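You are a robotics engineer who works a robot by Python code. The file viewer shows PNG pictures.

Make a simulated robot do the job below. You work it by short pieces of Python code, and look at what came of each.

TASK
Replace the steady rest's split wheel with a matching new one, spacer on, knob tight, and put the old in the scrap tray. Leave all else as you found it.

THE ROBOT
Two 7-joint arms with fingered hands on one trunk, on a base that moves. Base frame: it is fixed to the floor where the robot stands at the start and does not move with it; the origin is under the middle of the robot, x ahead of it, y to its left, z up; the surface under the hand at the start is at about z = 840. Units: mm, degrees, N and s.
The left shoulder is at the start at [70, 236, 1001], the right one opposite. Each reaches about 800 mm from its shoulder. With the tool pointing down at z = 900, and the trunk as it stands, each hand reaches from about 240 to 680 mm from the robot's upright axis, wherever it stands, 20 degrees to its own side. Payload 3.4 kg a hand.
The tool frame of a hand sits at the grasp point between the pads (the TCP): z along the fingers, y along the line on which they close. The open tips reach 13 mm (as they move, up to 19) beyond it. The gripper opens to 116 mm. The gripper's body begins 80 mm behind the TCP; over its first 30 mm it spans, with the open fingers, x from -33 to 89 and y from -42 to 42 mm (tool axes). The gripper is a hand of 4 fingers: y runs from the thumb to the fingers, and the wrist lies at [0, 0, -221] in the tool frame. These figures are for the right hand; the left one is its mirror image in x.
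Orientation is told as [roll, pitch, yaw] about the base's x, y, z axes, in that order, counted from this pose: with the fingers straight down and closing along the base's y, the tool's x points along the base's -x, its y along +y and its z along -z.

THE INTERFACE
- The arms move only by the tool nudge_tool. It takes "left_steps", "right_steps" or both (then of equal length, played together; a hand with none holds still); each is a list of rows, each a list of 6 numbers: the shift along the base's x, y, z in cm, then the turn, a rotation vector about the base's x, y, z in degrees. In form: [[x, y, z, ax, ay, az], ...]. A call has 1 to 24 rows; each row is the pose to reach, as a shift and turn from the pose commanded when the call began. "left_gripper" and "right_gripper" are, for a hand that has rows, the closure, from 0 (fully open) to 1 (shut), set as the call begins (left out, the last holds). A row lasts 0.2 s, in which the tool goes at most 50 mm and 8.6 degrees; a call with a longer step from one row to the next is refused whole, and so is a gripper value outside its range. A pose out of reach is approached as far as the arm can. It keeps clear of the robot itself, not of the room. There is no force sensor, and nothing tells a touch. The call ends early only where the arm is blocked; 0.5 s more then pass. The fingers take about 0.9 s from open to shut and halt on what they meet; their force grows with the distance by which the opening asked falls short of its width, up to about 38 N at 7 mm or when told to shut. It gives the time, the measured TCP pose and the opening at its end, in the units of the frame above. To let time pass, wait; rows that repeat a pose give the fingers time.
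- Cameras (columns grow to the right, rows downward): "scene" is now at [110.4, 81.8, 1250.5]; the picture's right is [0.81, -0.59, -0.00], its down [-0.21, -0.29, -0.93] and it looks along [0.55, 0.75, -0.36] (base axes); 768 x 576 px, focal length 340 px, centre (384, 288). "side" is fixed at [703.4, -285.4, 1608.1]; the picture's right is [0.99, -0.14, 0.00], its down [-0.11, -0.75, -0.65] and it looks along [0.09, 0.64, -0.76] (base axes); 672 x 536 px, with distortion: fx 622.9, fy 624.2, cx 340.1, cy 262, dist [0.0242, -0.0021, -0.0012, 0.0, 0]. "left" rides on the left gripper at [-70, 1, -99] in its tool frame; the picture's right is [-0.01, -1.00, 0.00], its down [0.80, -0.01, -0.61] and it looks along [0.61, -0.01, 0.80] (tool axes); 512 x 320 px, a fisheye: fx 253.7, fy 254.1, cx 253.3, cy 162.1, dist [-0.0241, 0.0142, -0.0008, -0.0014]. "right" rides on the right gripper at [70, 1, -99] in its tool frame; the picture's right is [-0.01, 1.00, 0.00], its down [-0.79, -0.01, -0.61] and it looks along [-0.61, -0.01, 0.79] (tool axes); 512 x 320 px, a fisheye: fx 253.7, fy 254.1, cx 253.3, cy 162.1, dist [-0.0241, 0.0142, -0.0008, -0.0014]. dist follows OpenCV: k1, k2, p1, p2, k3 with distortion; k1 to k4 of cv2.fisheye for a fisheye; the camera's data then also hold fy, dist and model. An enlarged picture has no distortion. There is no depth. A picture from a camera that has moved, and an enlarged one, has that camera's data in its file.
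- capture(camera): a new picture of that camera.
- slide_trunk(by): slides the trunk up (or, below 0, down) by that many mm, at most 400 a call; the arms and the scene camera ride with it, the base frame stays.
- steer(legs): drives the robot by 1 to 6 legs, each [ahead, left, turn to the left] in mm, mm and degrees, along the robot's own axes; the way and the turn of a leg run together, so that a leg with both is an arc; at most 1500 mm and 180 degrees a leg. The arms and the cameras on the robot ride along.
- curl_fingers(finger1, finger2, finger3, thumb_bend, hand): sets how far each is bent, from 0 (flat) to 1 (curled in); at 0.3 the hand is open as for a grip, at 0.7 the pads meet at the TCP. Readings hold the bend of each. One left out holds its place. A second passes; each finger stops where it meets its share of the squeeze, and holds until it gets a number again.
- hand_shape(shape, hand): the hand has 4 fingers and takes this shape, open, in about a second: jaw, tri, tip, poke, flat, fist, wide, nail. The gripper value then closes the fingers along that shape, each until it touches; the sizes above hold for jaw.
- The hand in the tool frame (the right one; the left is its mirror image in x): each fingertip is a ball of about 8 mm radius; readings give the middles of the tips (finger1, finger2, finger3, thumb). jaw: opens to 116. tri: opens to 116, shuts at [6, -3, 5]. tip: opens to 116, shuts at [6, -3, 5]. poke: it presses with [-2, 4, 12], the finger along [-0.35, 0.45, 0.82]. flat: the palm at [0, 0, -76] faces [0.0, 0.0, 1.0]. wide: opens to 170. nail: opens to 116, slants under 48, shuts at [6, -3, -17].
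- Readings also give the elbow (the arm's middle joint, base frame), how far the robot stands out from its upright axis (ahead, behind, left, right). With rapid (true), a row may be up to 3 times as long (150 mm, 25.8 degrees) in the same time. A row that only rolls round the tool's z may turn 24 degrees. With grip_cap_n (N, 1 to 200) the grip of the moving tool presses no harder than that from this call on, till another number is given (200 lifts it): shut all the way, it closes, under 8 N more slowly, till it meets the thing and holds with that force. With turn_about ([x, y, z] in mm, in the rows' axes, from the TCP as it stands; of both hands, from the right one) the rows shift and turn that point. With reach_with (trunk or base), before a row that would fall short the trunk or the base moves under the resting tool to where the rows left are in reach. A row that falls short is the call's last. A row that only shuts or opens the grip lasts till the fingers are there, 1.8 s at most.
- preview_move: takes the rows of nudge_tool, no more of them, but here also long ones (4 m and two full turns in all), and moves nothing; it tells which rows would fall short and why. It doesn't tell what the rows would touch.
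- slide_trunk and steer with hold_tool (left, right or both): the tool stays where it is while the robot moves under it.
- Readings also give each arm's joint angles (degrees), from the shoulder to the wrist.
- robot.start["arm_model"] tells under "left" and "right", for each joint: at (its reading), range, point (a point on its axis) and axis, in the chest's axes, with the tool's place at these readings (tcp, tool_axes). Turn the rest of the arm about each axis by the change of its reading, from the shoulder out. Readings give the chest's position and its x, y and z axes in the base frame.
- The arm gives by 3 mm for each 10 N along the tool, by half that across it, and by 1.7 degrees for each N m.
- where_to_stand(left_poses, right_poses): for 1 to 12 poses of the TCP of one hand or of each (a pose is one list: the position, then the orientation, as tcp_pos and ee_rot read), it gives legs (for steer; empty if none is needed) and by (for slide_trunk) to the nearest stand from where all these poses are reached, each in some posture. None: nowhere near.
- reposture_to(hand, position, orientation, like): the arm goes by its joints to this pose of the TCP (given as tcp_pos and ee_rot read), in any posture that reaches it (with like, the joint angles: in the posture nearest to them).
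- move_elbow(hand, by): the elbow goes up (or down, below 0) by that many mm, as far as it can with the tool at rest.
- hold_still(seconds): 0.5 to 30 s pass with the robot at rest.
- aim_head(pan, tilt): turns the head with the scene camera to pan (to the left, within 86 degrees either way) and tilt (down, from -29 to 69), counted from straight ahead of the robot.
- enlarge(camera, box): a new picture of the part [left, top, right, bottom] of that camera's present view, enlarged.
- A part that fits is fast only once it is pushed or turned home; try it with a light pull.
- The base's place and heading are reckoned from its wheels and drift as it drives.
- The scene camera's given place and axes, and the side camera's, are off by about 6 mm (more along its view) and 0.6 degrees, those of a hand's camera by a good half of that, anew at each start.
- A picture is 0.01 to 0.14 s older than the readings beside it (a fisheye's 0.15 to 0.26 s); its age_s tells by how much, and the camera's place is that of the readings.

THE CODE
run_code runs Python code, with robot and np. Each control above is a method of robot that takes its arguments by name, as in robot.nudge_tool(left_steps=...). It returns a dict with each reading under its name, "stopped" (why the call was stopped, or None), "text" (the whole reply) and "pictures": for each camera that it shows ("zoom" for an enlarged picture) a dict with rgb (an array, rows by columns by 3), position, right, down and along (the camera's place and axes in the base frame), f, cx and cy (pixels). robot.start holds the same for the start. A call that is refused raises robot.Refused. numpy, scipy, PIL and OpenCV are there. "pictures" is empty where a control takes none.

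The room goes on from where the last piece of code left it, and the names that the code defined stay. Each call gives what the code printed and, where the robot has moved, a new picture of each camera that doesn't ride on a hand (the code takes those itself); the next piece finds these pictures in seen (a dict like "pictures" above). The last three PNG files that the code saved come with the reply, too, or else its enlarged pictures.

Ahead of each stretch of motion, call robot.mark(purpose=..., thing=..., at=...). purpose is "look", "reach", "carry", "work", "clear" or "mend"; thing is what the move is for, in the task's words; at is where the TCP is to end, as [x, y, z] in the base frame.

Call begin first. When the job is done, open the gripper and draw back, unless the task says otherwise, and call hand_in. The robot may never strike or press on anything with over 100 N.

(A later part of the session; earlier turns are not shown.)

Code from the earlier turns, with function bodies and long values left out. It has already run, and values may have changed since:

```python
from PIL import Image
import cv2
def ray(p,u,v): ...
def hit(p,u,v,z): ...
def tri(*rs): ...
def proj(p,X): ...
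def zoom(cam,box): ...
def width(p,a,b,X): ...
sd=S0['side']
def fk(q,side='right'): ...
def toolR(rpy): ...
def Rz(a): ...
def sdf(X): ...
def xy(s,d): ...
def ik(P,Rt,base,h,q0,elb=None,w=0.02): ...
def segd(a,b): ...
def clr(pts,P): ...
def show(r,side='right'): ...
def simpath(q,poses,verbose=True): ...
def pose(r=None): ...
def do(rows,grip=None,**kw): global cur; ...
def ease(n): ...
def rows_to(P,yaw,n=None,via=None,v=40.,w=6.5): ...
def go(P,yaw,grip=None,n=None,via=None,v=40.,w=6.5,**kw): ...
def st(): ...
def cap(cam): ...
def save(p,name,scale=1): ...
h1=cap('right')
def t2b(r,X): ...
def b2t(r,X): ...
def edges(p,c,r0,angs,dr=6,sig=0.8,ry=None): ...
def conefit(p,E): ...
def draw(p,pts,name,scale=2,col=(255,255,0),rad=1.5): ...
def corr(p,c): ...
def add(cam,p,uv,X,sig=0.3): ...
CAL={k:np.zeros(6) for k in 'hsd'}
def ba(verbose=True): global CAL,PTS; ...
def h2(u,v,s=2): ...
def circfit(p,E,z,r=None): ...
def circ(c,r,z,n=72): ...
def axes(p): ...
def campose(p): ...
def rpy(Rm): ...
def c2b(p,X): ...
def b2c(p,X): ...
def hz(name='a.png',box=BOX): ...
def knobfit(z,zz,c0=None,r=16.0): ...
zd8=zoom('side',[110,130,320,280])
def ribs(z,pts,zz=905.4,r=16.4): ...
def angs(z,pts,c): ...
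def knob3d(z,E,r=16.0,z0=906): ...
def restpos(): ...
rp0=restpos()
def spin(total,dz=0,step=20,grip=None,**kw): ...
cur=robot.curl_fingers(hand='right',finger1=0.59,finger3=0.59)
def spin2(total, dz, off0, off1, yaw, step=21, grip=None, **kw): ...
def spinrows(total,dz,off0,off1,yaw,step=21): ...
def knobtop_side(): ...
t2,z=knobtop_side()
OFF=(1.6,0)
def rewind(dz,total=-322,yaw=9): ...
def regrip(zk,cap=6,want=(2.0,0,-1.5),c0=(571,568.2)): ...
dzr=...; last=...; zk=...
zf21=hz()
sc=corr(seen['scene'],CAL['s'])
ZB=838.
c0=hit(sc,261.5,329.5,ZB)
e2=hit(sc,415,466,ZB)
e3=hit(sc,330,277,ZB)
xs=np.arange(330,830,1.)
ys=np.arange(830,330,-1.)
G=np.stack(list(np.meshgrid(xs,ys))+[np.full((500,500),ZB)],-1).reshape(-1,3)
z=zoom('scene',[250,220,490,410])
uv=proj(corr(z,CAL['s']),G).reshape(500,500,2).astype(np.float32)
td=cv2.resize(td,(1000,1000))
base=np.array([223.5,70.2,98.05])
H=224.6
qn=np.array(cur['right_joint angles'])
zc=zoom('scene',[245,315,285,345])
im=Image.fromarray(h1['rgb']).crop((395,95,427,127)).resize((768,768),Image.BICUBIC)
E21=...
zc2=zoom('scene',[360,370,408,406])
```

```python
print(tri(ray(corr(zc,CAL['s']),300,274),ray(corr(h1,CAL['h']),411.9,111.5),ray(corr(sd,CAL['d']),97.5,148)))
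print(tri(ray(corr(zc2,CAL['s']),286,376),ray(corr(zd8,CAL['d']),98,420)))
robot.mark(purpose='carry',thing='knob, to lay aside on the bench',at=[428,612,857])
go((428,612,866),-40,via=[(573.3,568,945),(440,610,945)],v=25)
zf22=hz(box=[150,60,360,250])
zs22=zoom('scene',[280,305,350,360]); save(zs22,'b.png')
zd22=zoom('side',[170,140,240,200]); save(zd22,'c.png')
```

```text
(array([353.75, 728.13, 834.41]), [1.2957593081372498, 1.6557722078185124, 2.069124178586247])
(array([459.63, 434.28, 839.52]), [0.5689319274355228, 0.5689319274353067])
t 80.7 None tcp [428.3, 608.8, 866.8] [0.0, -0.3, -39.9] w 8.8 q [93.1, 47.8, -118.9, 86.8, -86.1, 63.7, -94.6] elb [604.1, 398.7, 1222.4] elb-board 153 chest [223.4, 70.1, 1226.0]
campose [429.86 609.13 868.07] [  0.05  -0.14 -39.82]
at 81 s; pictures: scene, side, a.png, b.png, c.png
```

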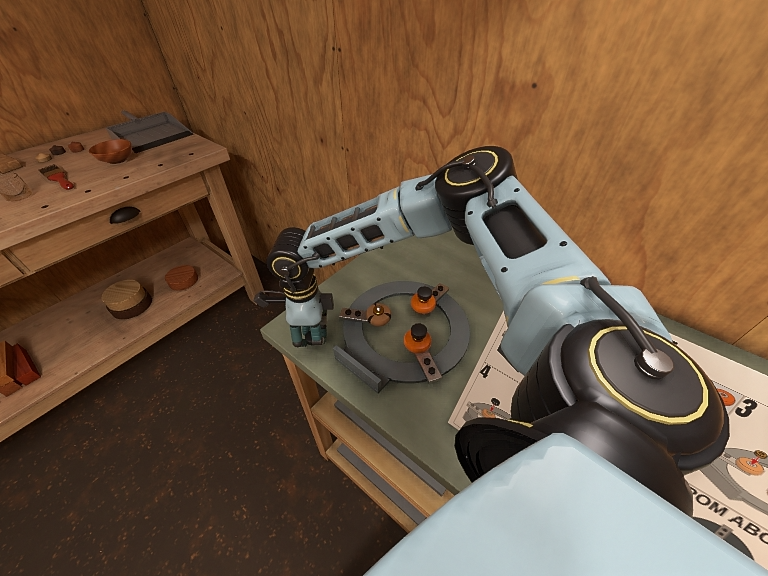

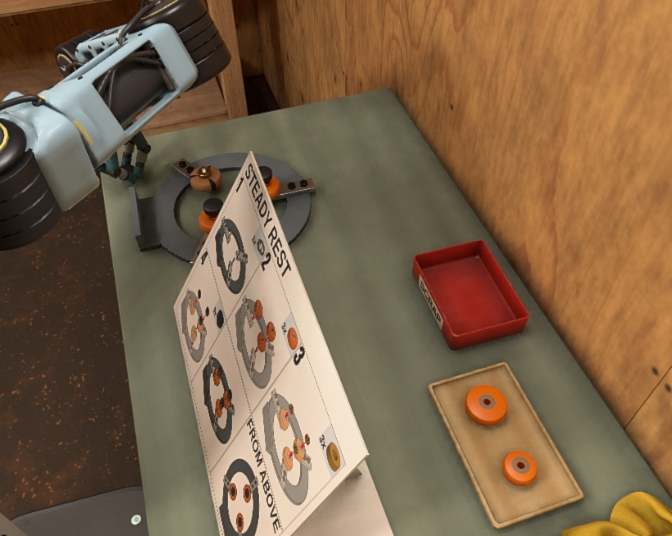

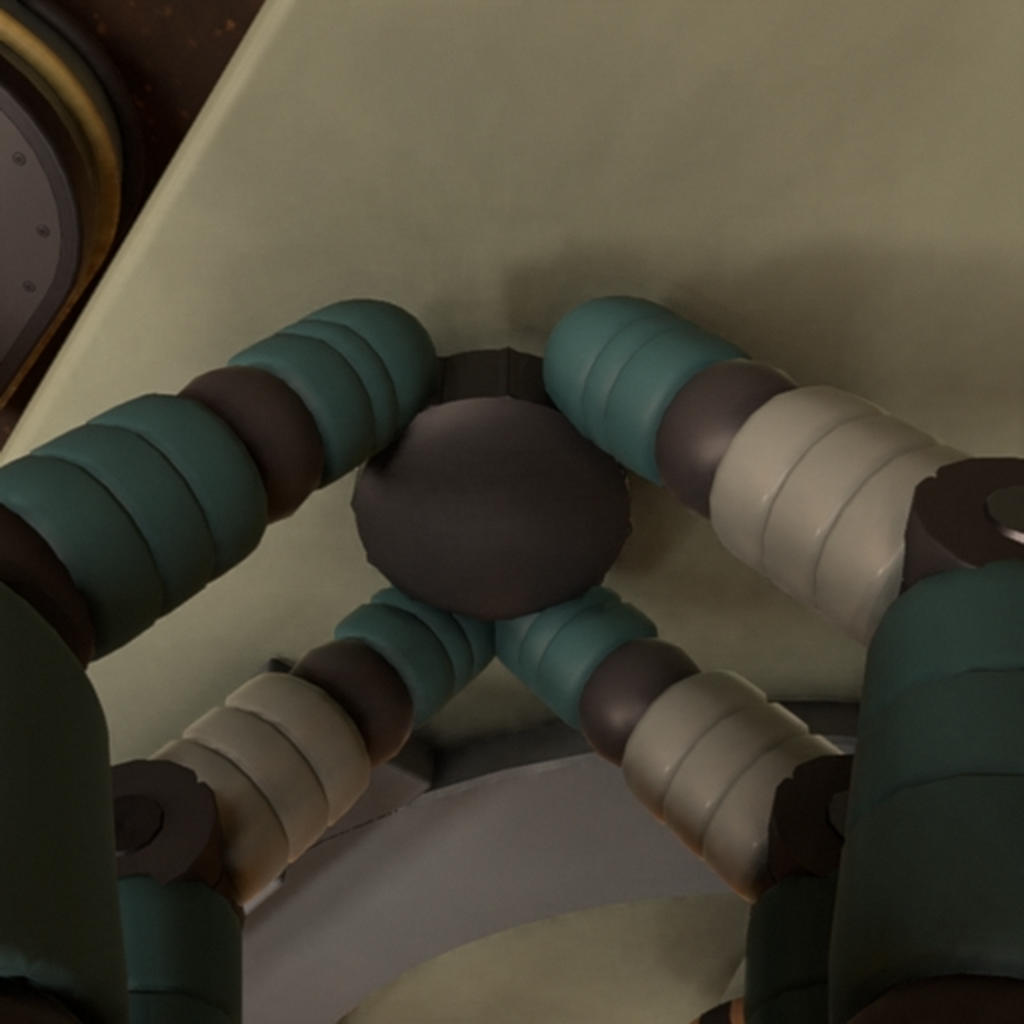

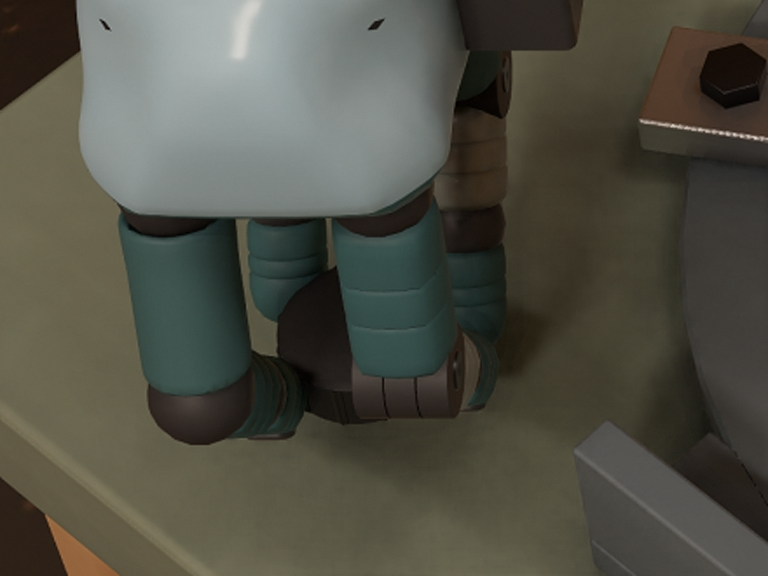

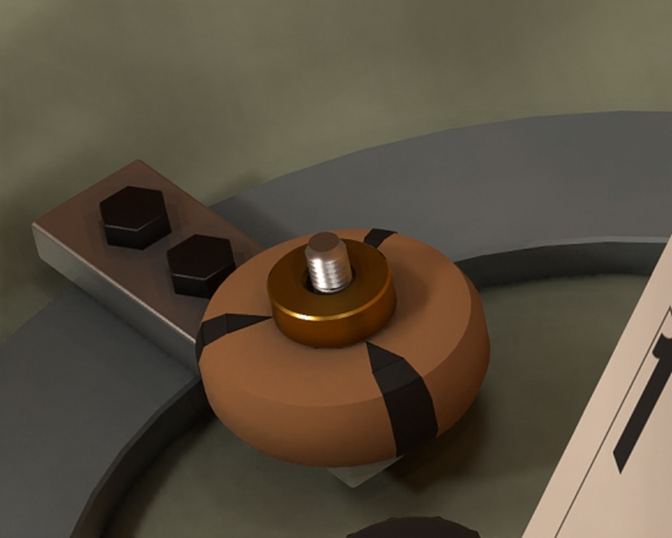

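```python
do([[0,0.1,-0.4,0,0,0],[0,0.2,-0.8,0,0,0],[0,0.3,-1.1,0,0,0],[0,0.3,-1.3,0,0,0],[0,0.3,-1.45,0,0,0]]); st()
zf23=hz()
zs23=zoom('scene',[280,305,350,360]); save(zs23,'b.png')
```

```text
t 82.4 None tcp [428.9, 613.1, 856.4] [0.0, 0.2, -39.9] w 8.9 q [91.1, 46.7, -118.7, 84.4, -86.1, 62.1, -95.6] elb [596.8, 399.9, 1217.1] elb-board 153 chest [221.8, 69.2, 1226.8]
campose [428.77 612.8  855.69] [ -0.03   0.25 -39.78]
at 82 s; pictures: scene, side, a.png, b.png
```

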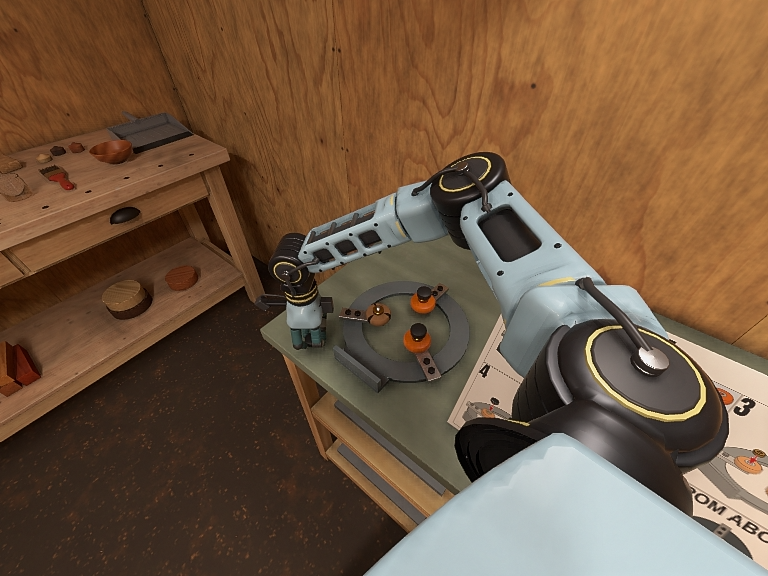

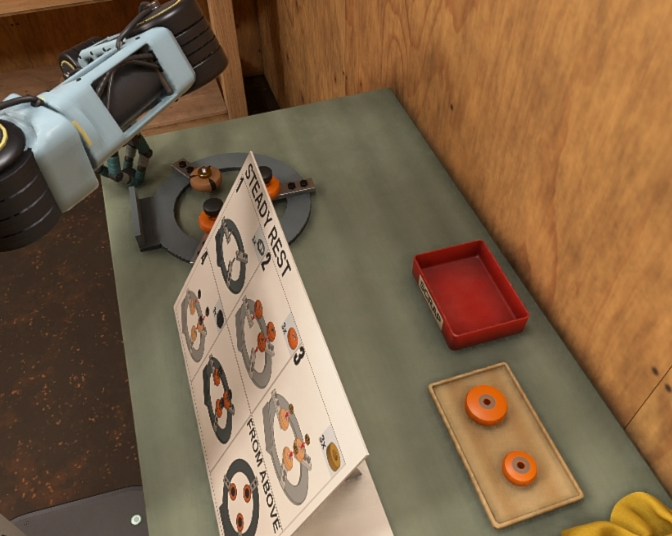

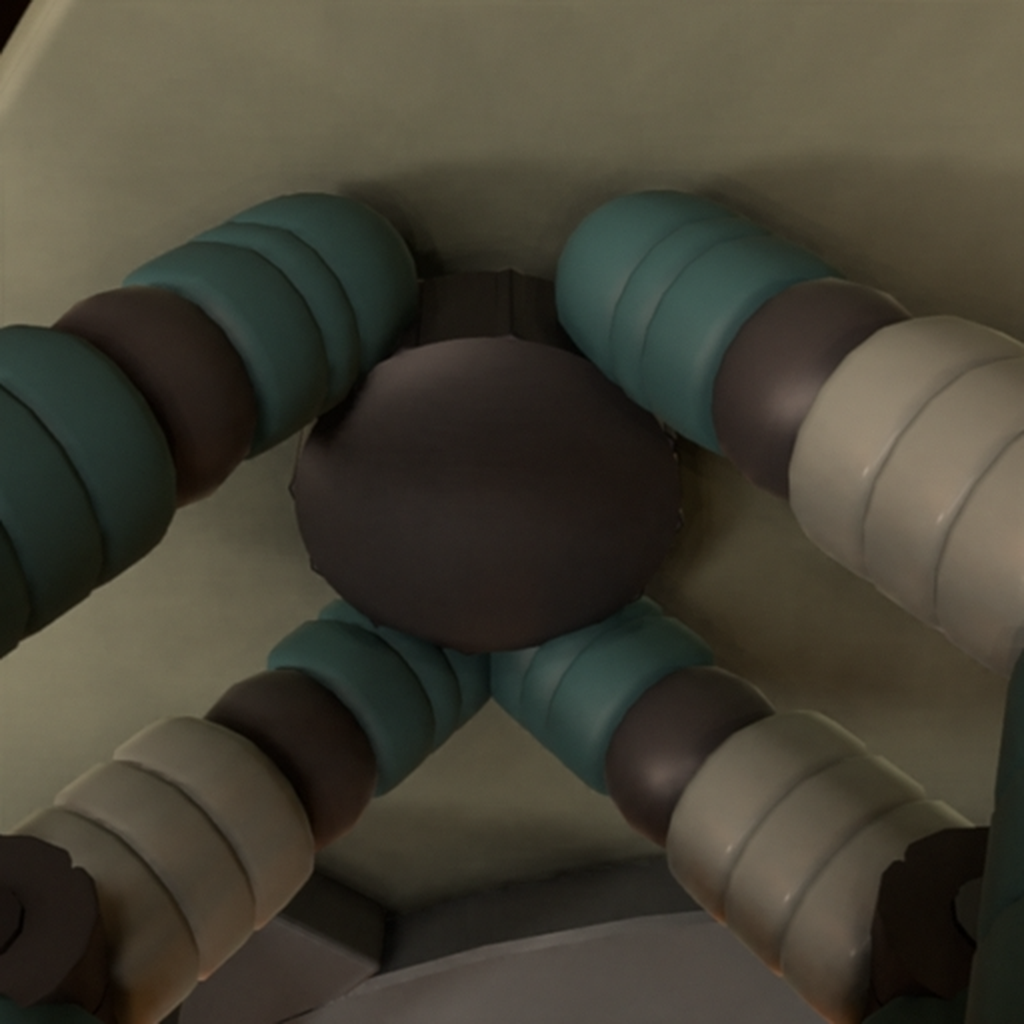

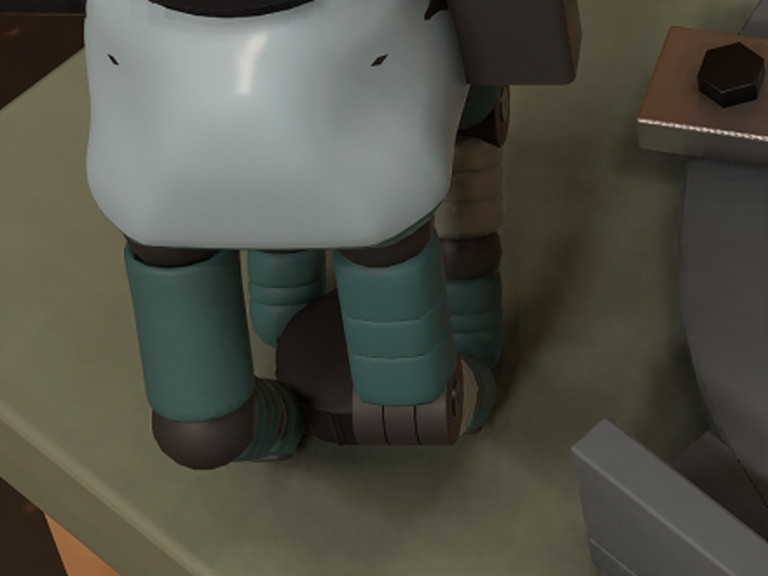

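```python
robot.mark(purpose='clear',thing='knob',at=[429,613,890])
do([[0,0,0.15,0,0,0]]*3,grip=1-62/116,grip_cap_n=15); st()
zf24=hz(); c,E24=knobfit(zf24,858.7,c0=(427,614)); KB,Xt=knob3d(zf24,E24,z0=858); print('knob on bench',KB,Xt)
robot.mark(purpose='reach',thing='split wheel',at=[571,568,874])
go((571,568,915),-46,via=[(429,613,935),(560,572,940)],v=30)
zf25=hz('b.png',box=[165,50,345,215])
zs25=zoom('scene',[280,305,350,360]); save(zs25,'c.png')
```

```text
t 83.6 None tcp [427.6, 613.8, 853.2] [-0.1, 0.1, -39.9] w 65.3 q [90.9, 46.5, -118.7, 84.2, -86.2, 61.9, -95.5] elb [598.1, 400.2, 1218.7] elb-board 154 chest [222.4, 71.5, 1226.3]
campose [429.63 614.45 852.69] [ -0.1    0.17 -39.74]
knob on bench [427.48 614.09 857.92] [ 1.44 -1.66 -5.22]
t 86.0 None tcp [571.6, 567.3, 917.5] [-0.2, 0.1, -46.1] w 62.4 q [100.4, 75.5, -117.4, 97.8, -89.6, 72.5, -104.3] elb [689.8, 297.3, 1226.9] elb-board 125 chest [223.9, 70.1, 1227.5]
campose [573.14 567.44 916.01] [ -0.06   0.08 -45.99]
at 86 s; pictures: scene, side, a.png, b.png, c.png
```

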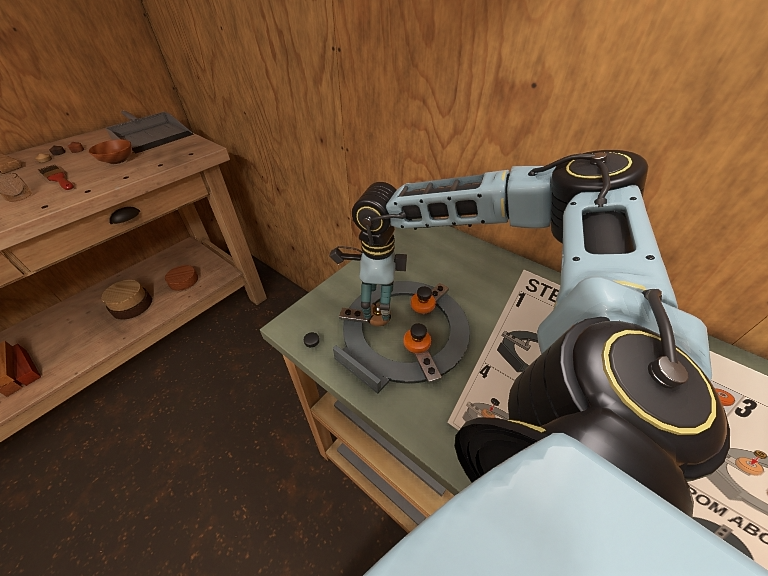

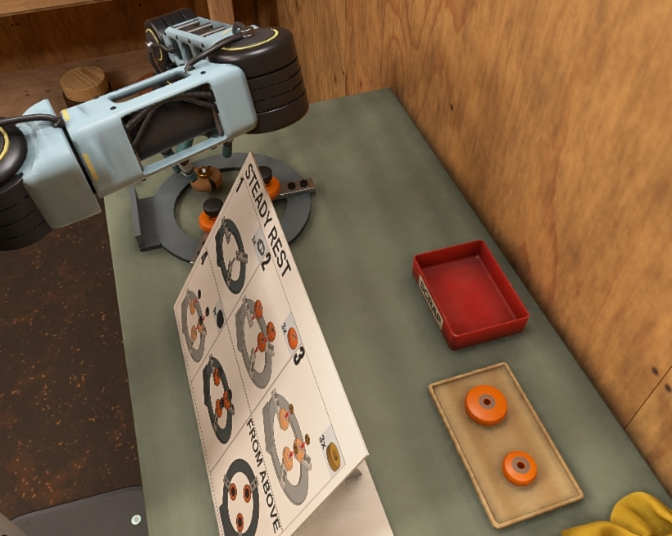

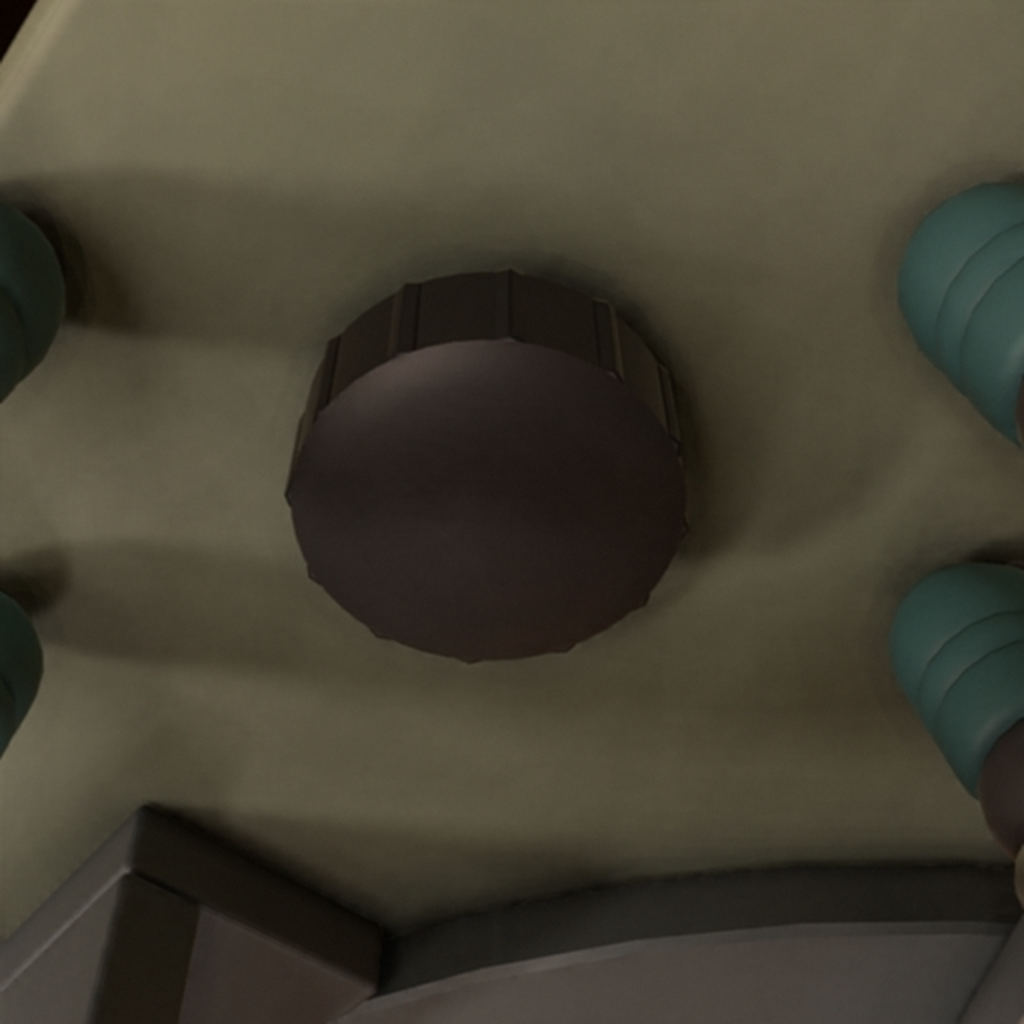

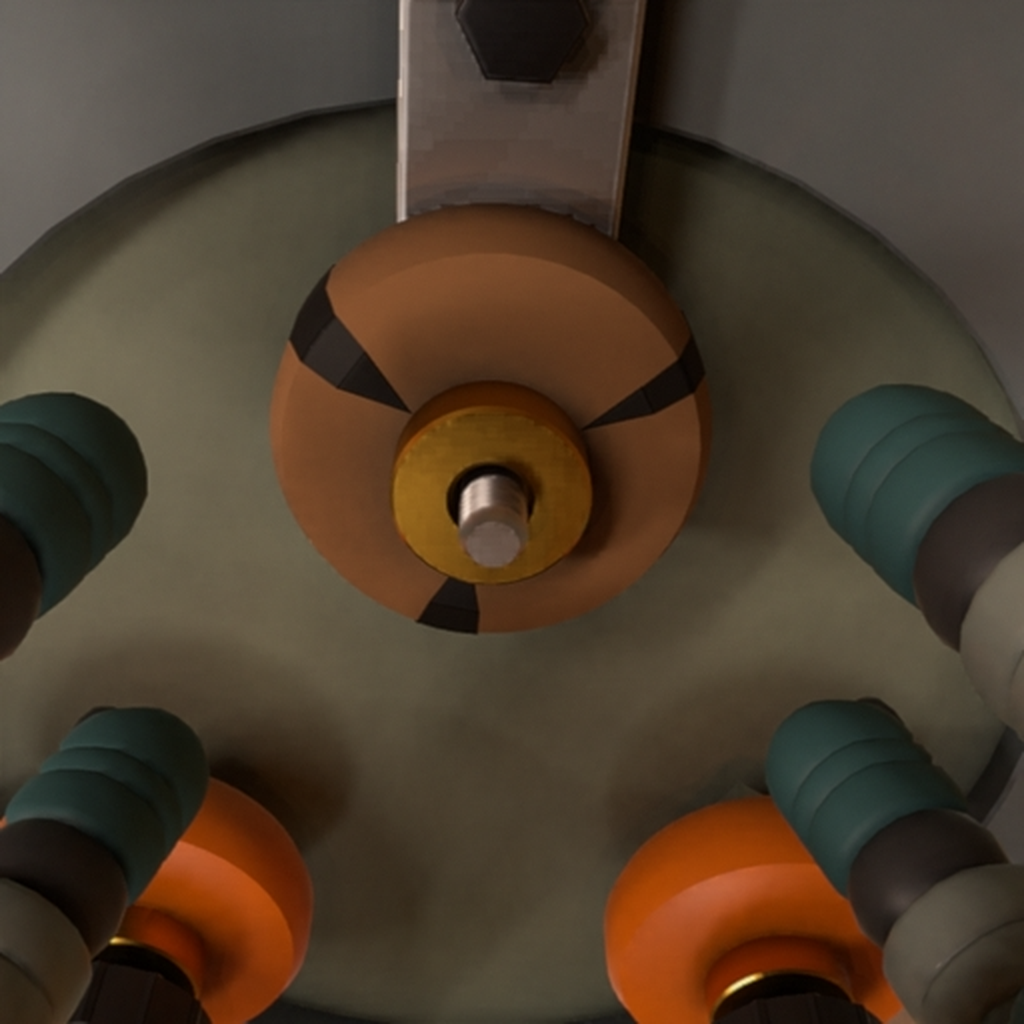

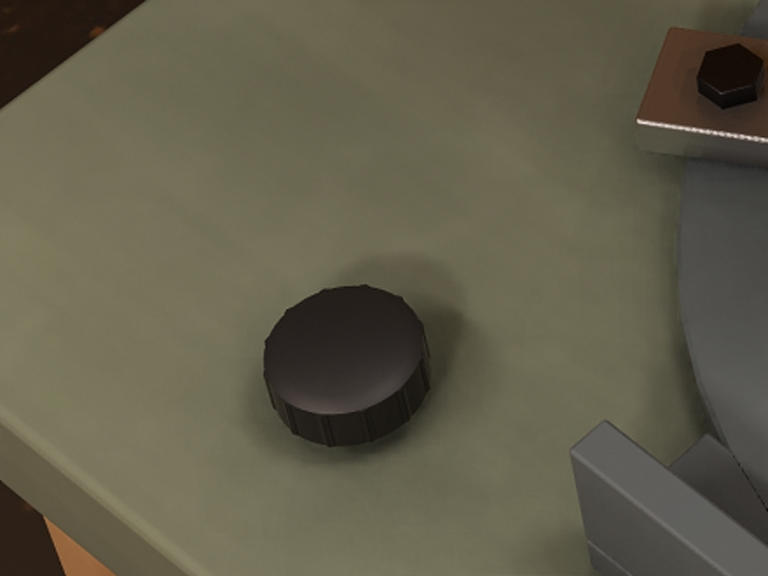

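```python
def fitring(z,c,rx,ry,angs,zz,dr=3,r=None,s=2):
    E=edges(z,h2(*c,s),rx/s,angs,dr=dr,ry=ry/s); return circfit(corr(z,CAL['h']),E,zz,r),E
zt=zoom('right',[222,105,288,165]); save(zt,'a.png',2)
ALL=np.arange(0,360,6)
c,Ea=fitring(zf25,(492,496),100,88,ALL,887.2); print('spacer top',c)
c,Eb=fitring(zf25,(490,503),43,38,np.r_[np.arange(160,380,6)],887.2,dr=2); print('spacer bore',c)
c,Ec=fitring(zf25,(490,440),213,188,np.r_[np.arange(0,100,5),np.arange(115,190,5),np.arange(230,320,5)],879,dr=3); print('wheel top rim',c)
draw(zf25,[Ea,Eb,Ec],'b.png')
for zz in (894,896,898): print('stud',hit(corr(zf25,CAL['h']),*h2(494,543),zz))
cur=robot.move_elbow(hand='right',by=30); st()
```

```text
spacer top [571.92 569.64  11.75]
spacer bore [572.21 569.15   5.2 ]
wheel top rim [571.44 569.9   25.57]
stud [573.6 568.4 894. ]
stud [572.79 569.28 896.  ]
stud [571.97 570.15 898.  ]
t 87.0 None tcp [571.2, 566.8, 917.3] [-0.1, 0.2, -46.1] w 62.4 q [120.9, 70.5, -143.1, 97.9, -82.6, 65.4, -104.7] elb [683.4, 308.9, 1259.5] elb-board 158 chest [223.8, 69.8, 1227.0]
at 87 s; pictures: scene, side, a.png, b.png
```

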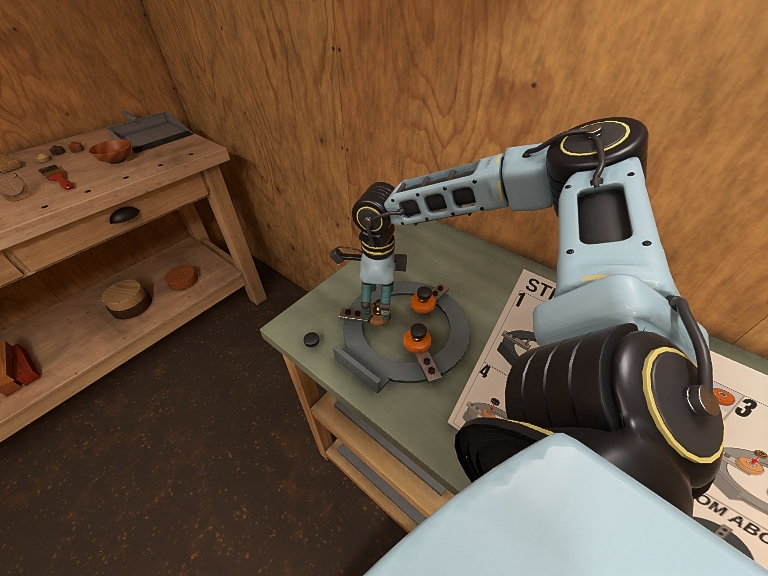

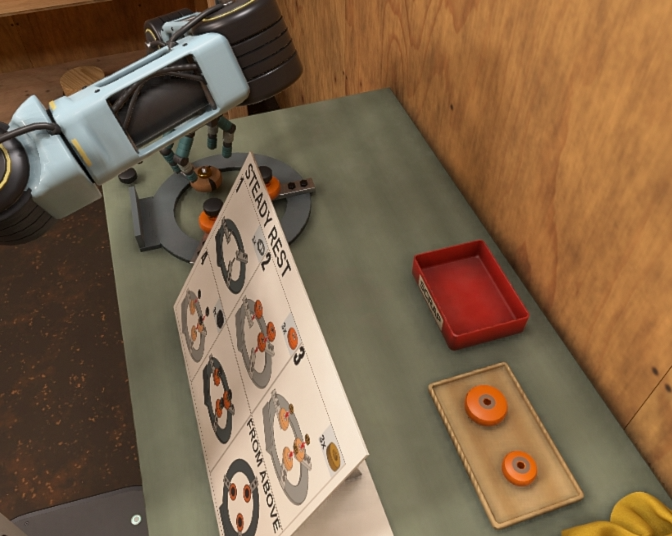

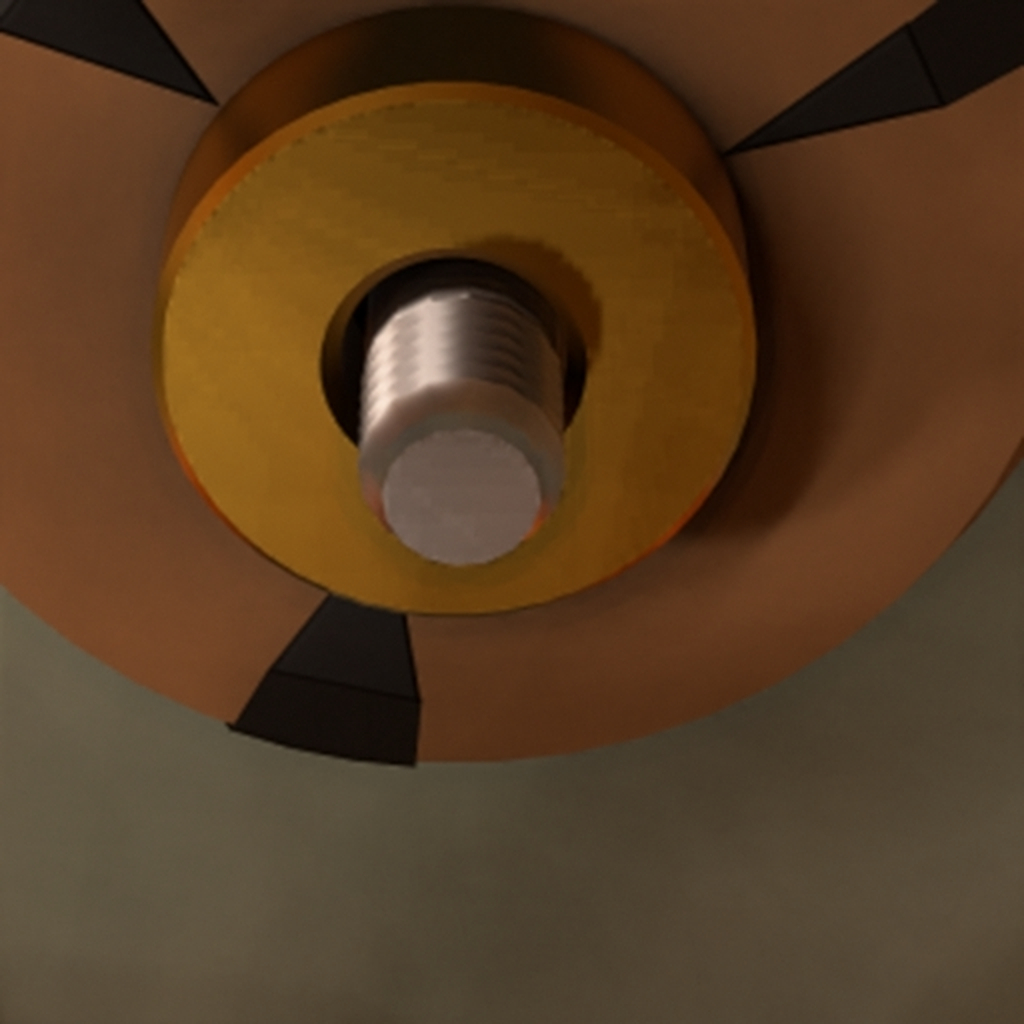

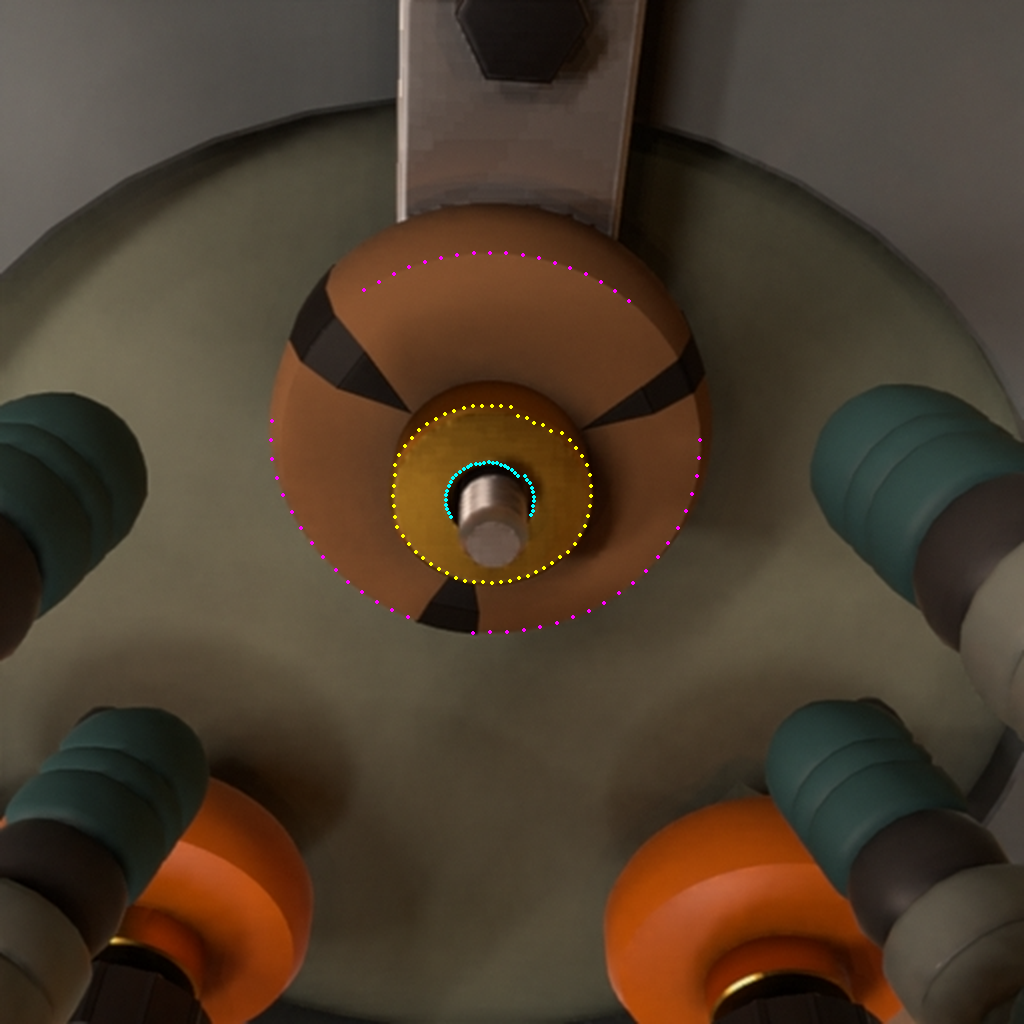

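```python
do([[-0.01*t,0.23*t,-4.2*t,0,0,0] for t in ease(5)]); st()
zf26=hz(box=[150,75,360,250])
pc=corr(zf26,CAL['h'])
def ringfit(z,c0,r,zz,angs,dr=(8,2.5),fixr=False):
    pc=corr(z,CAL['h'])
    for d in dr:
        uv=proj(pc,circ(c0,r,zz)); lo,hi=uv.min(0),uv.max(0)
        E=edges(z,(lo+hi)/2,(hi-lo)[0]/2,angs,dr=d,ry=(hi-lo)[1]/2)
        c=circfit(pc,E,zz,r if fixr else None); c0=c[:2]
    return c,E
c,E=ringfit(zf26,(572,569.6),11.75,887.2,np.r_[np.arange(-10,60,5),np.arange(120,190,5),np.arange(200,340,5)],dr=(5,2)); print(c,b2c(zf26,[c[0],c[1],887.2])); draw(zf26,[E],'a.png')
zd26=zoom('side',[160,130,250,210]); save(zd26,'b.png')
```

```text
t 88.4 None tcp [571.1, 571.4, 873.7] [-0.1, 0.1, -46.1] w 62.4 q [107.9, 68.5, -135.6, 93.8, -84.6, 60.8, -104.7] elb [678.0, 320.3, 1242.3] elb-board 140 chest [223.0, 70.4, 1224.7]
campose [569.9  570.62 873.2 ] [ -0.04   0.16 -46.18]
[571.12 569.91  11.76] [[ -1.31   0.38 -14.  ]]
at 88 s; pictures: scene, side, a.png, b.png
```

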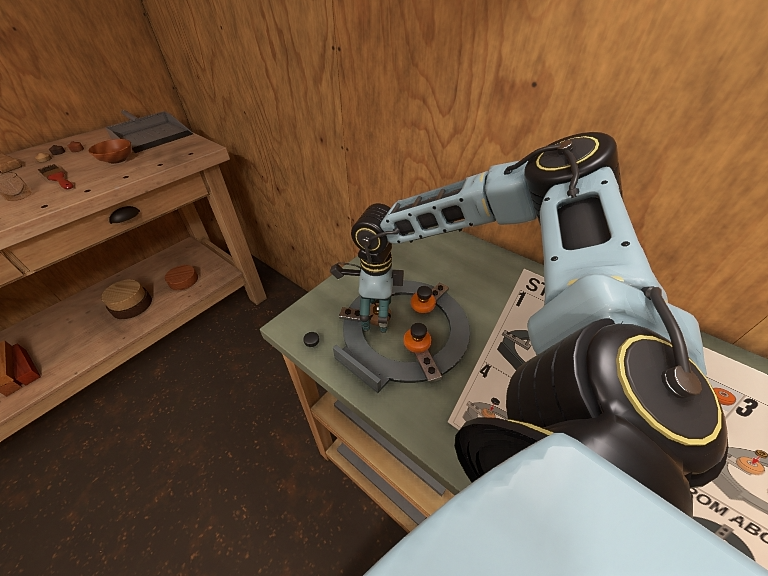

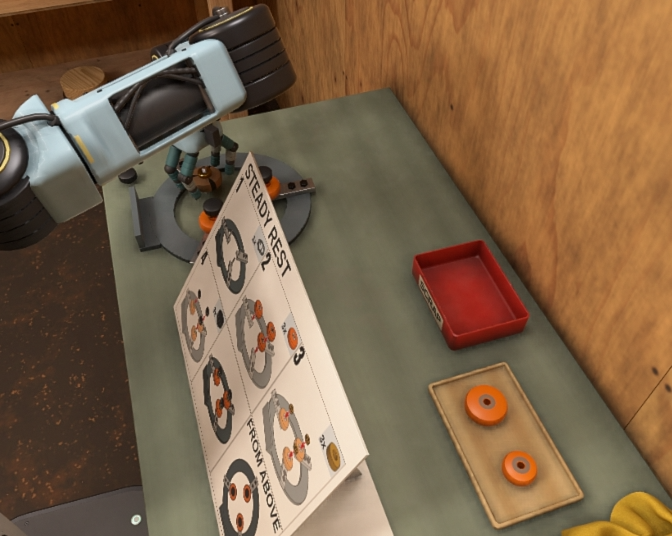

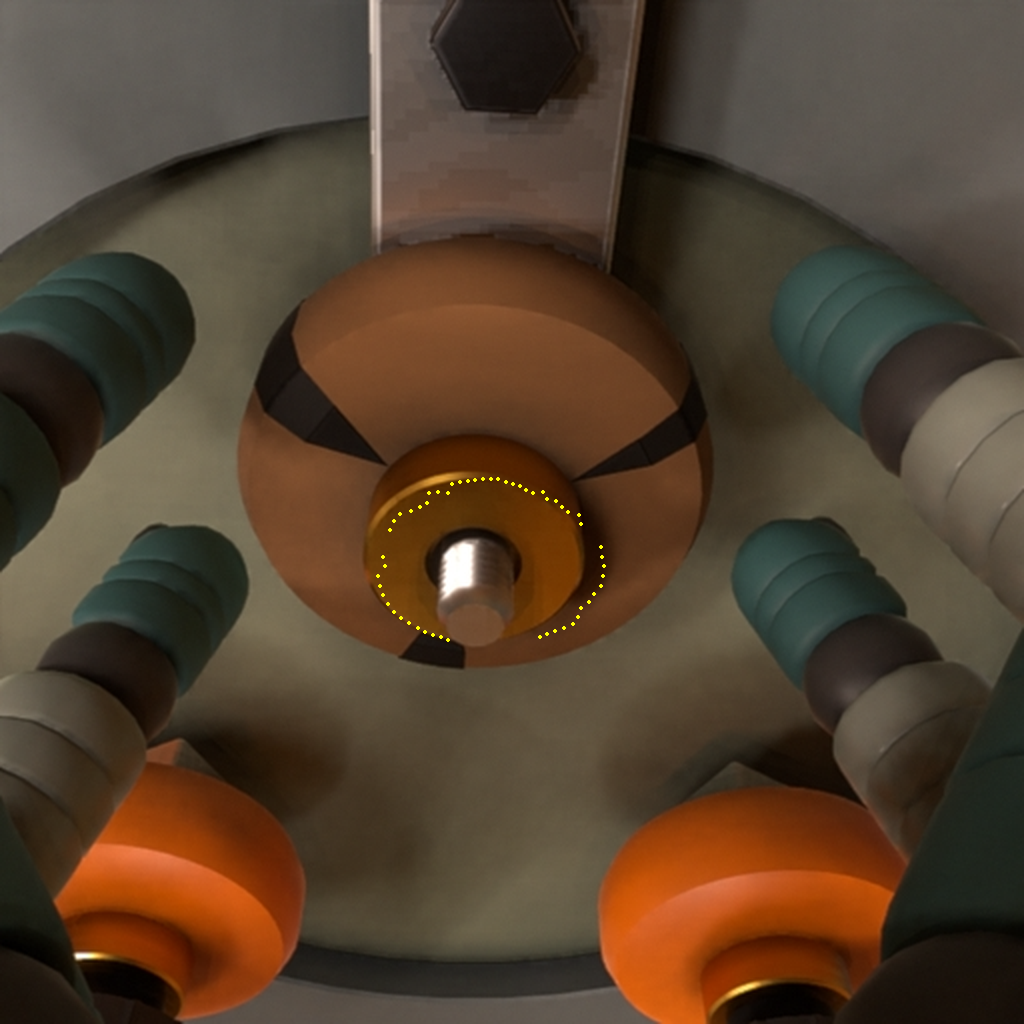

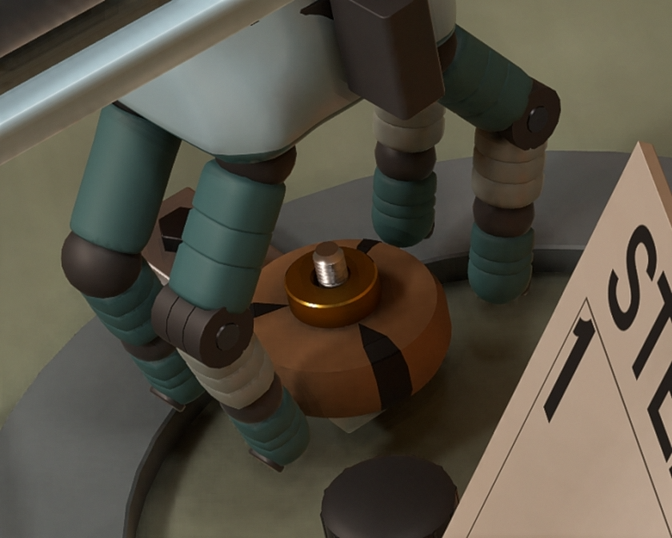

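```python
c,E=fitring(zf26,(474.5,555),111.5,85,np.r_[np.arange(-10,60,5),np.arange(120,190,5),np.arange(200,340,5)],887.2,dr=2)
X,Xt=knob3d(zf26,E,r=11.75,z0=887); print(c,X,Xt)
Xt=b2c(zf26,[c[0],c[1],887.2])[0]; print(Xt)
P,Rm=campose(zf26); d=Rm@np.r_[Xt[:2]-[0.7,0],0]; print(d)
robot.mark(purpose='carry',thing='split wheel with the spacer, off the stud to the bench',at=[465,688,853])
do([list(d/10)+[0,0,0]]*4,grip=1.0,grip_cap_n=14); st(); print(cur['right_fingertips'])
zf27=hz(box=[150,75,360,250])
```

```text
[568.88 569.7   11.65] [569.3  569.22 886.44] [ -0.56  -1.42 -13.24]
[  0.08  -1.39 -14.  ]
[-0.57 -1.41 -0.  ]
t 89.8 None tcp [569.3, 569.2, 874.3] [-0.1, 0.1, -46.1] w 40.6 q [105.7, 69.6, -132.8, 94.2, -86.0, 61.6, -104.3] elb [676.9, 319.3, 1240.6] elb-board 139 chest [223.8, 70.2, 1225.2]
[[18.8, 27.1, 4.3], [-19.2, 27.3, 3.9], [-19.1, -27.5, 3.6], [18.7, -27.2, 4.8]]
campose [571.13 569.22 873.42] [ -0.1   -0.01 -46.07]
at 90 s; pictures: scene, side, a.png
```

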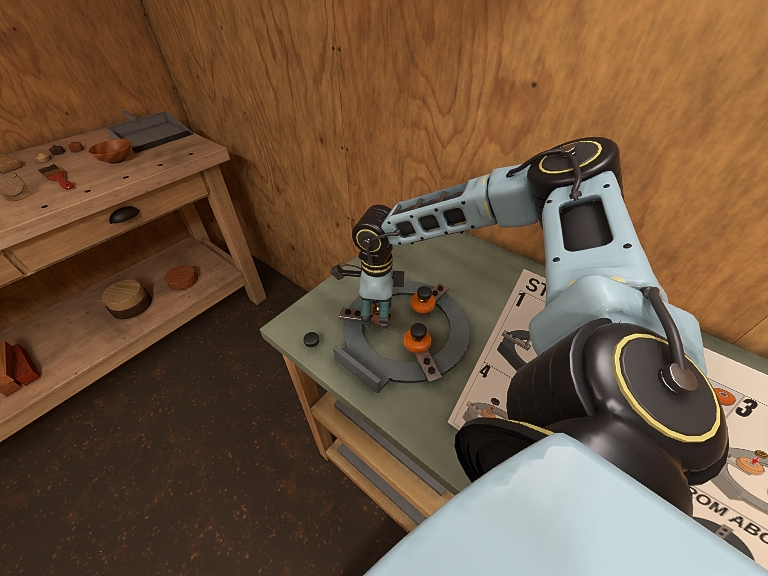

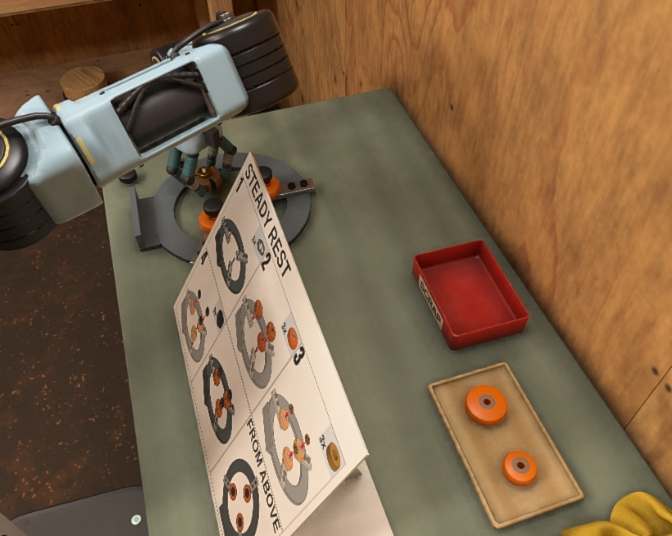

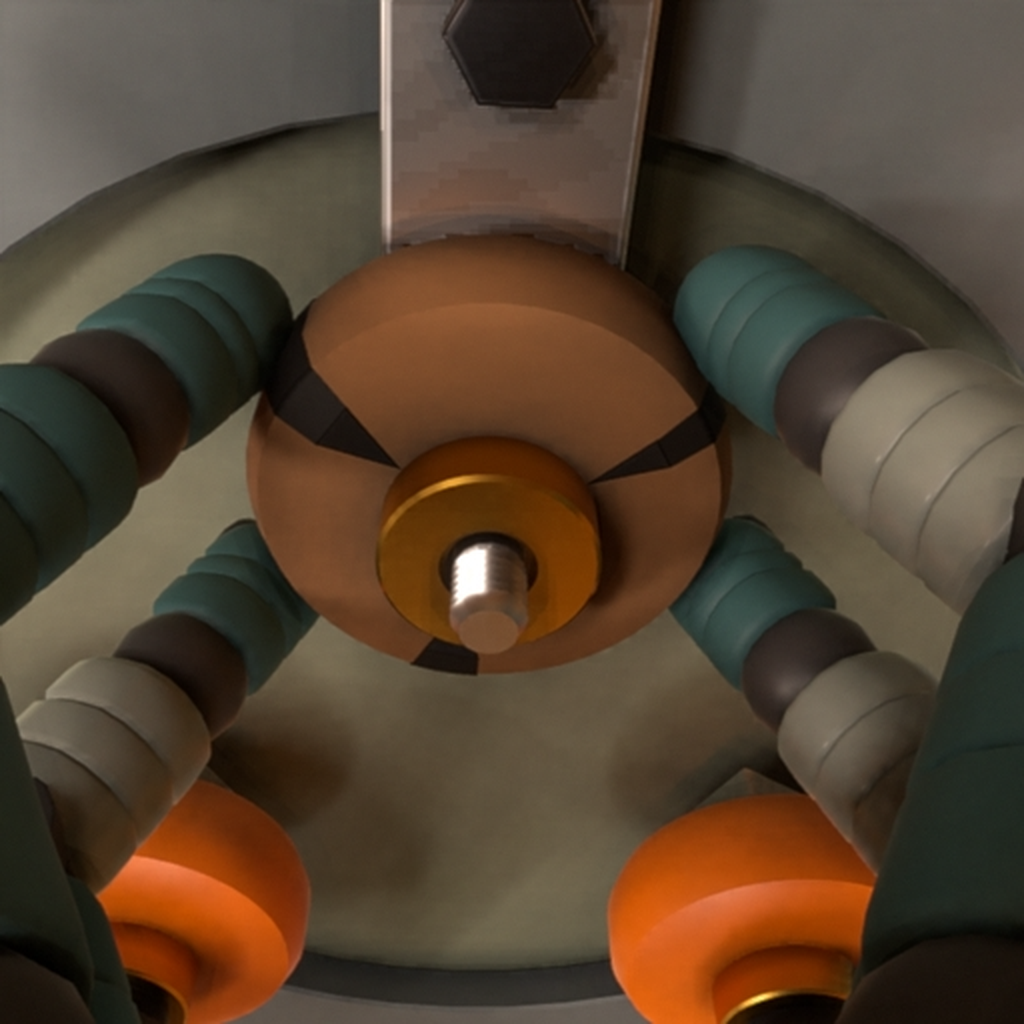

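```python
do([[0,0,z/10,0,0,0] for z in (3,8,14)]); st(); print(restpos().ravel())
zf28=hz(box=[150,75,360,250])
zd28=zoom('side',[160,130,250,210]); save(zd28,'b.png')
```

```text
t 91.0 None tcp [570.8, 568.2, 887.7] [-0.1, 0.2, -46.1] w 39.9 q [106.0, 71.7, -129.6, 95.6, -87.0, 65.1, -104.3] elb [683.8, 314.3, 1234.5] elb-board 133 chest [223.7, 70.5, 1221.9]
[ 12.97 -10.11   9.14   0.13]
campose [571.12 568.04 886.  ] [ -0.09   0.16 -46.08]
at 91 s; pictures: scene, side, a.png, b.png
```

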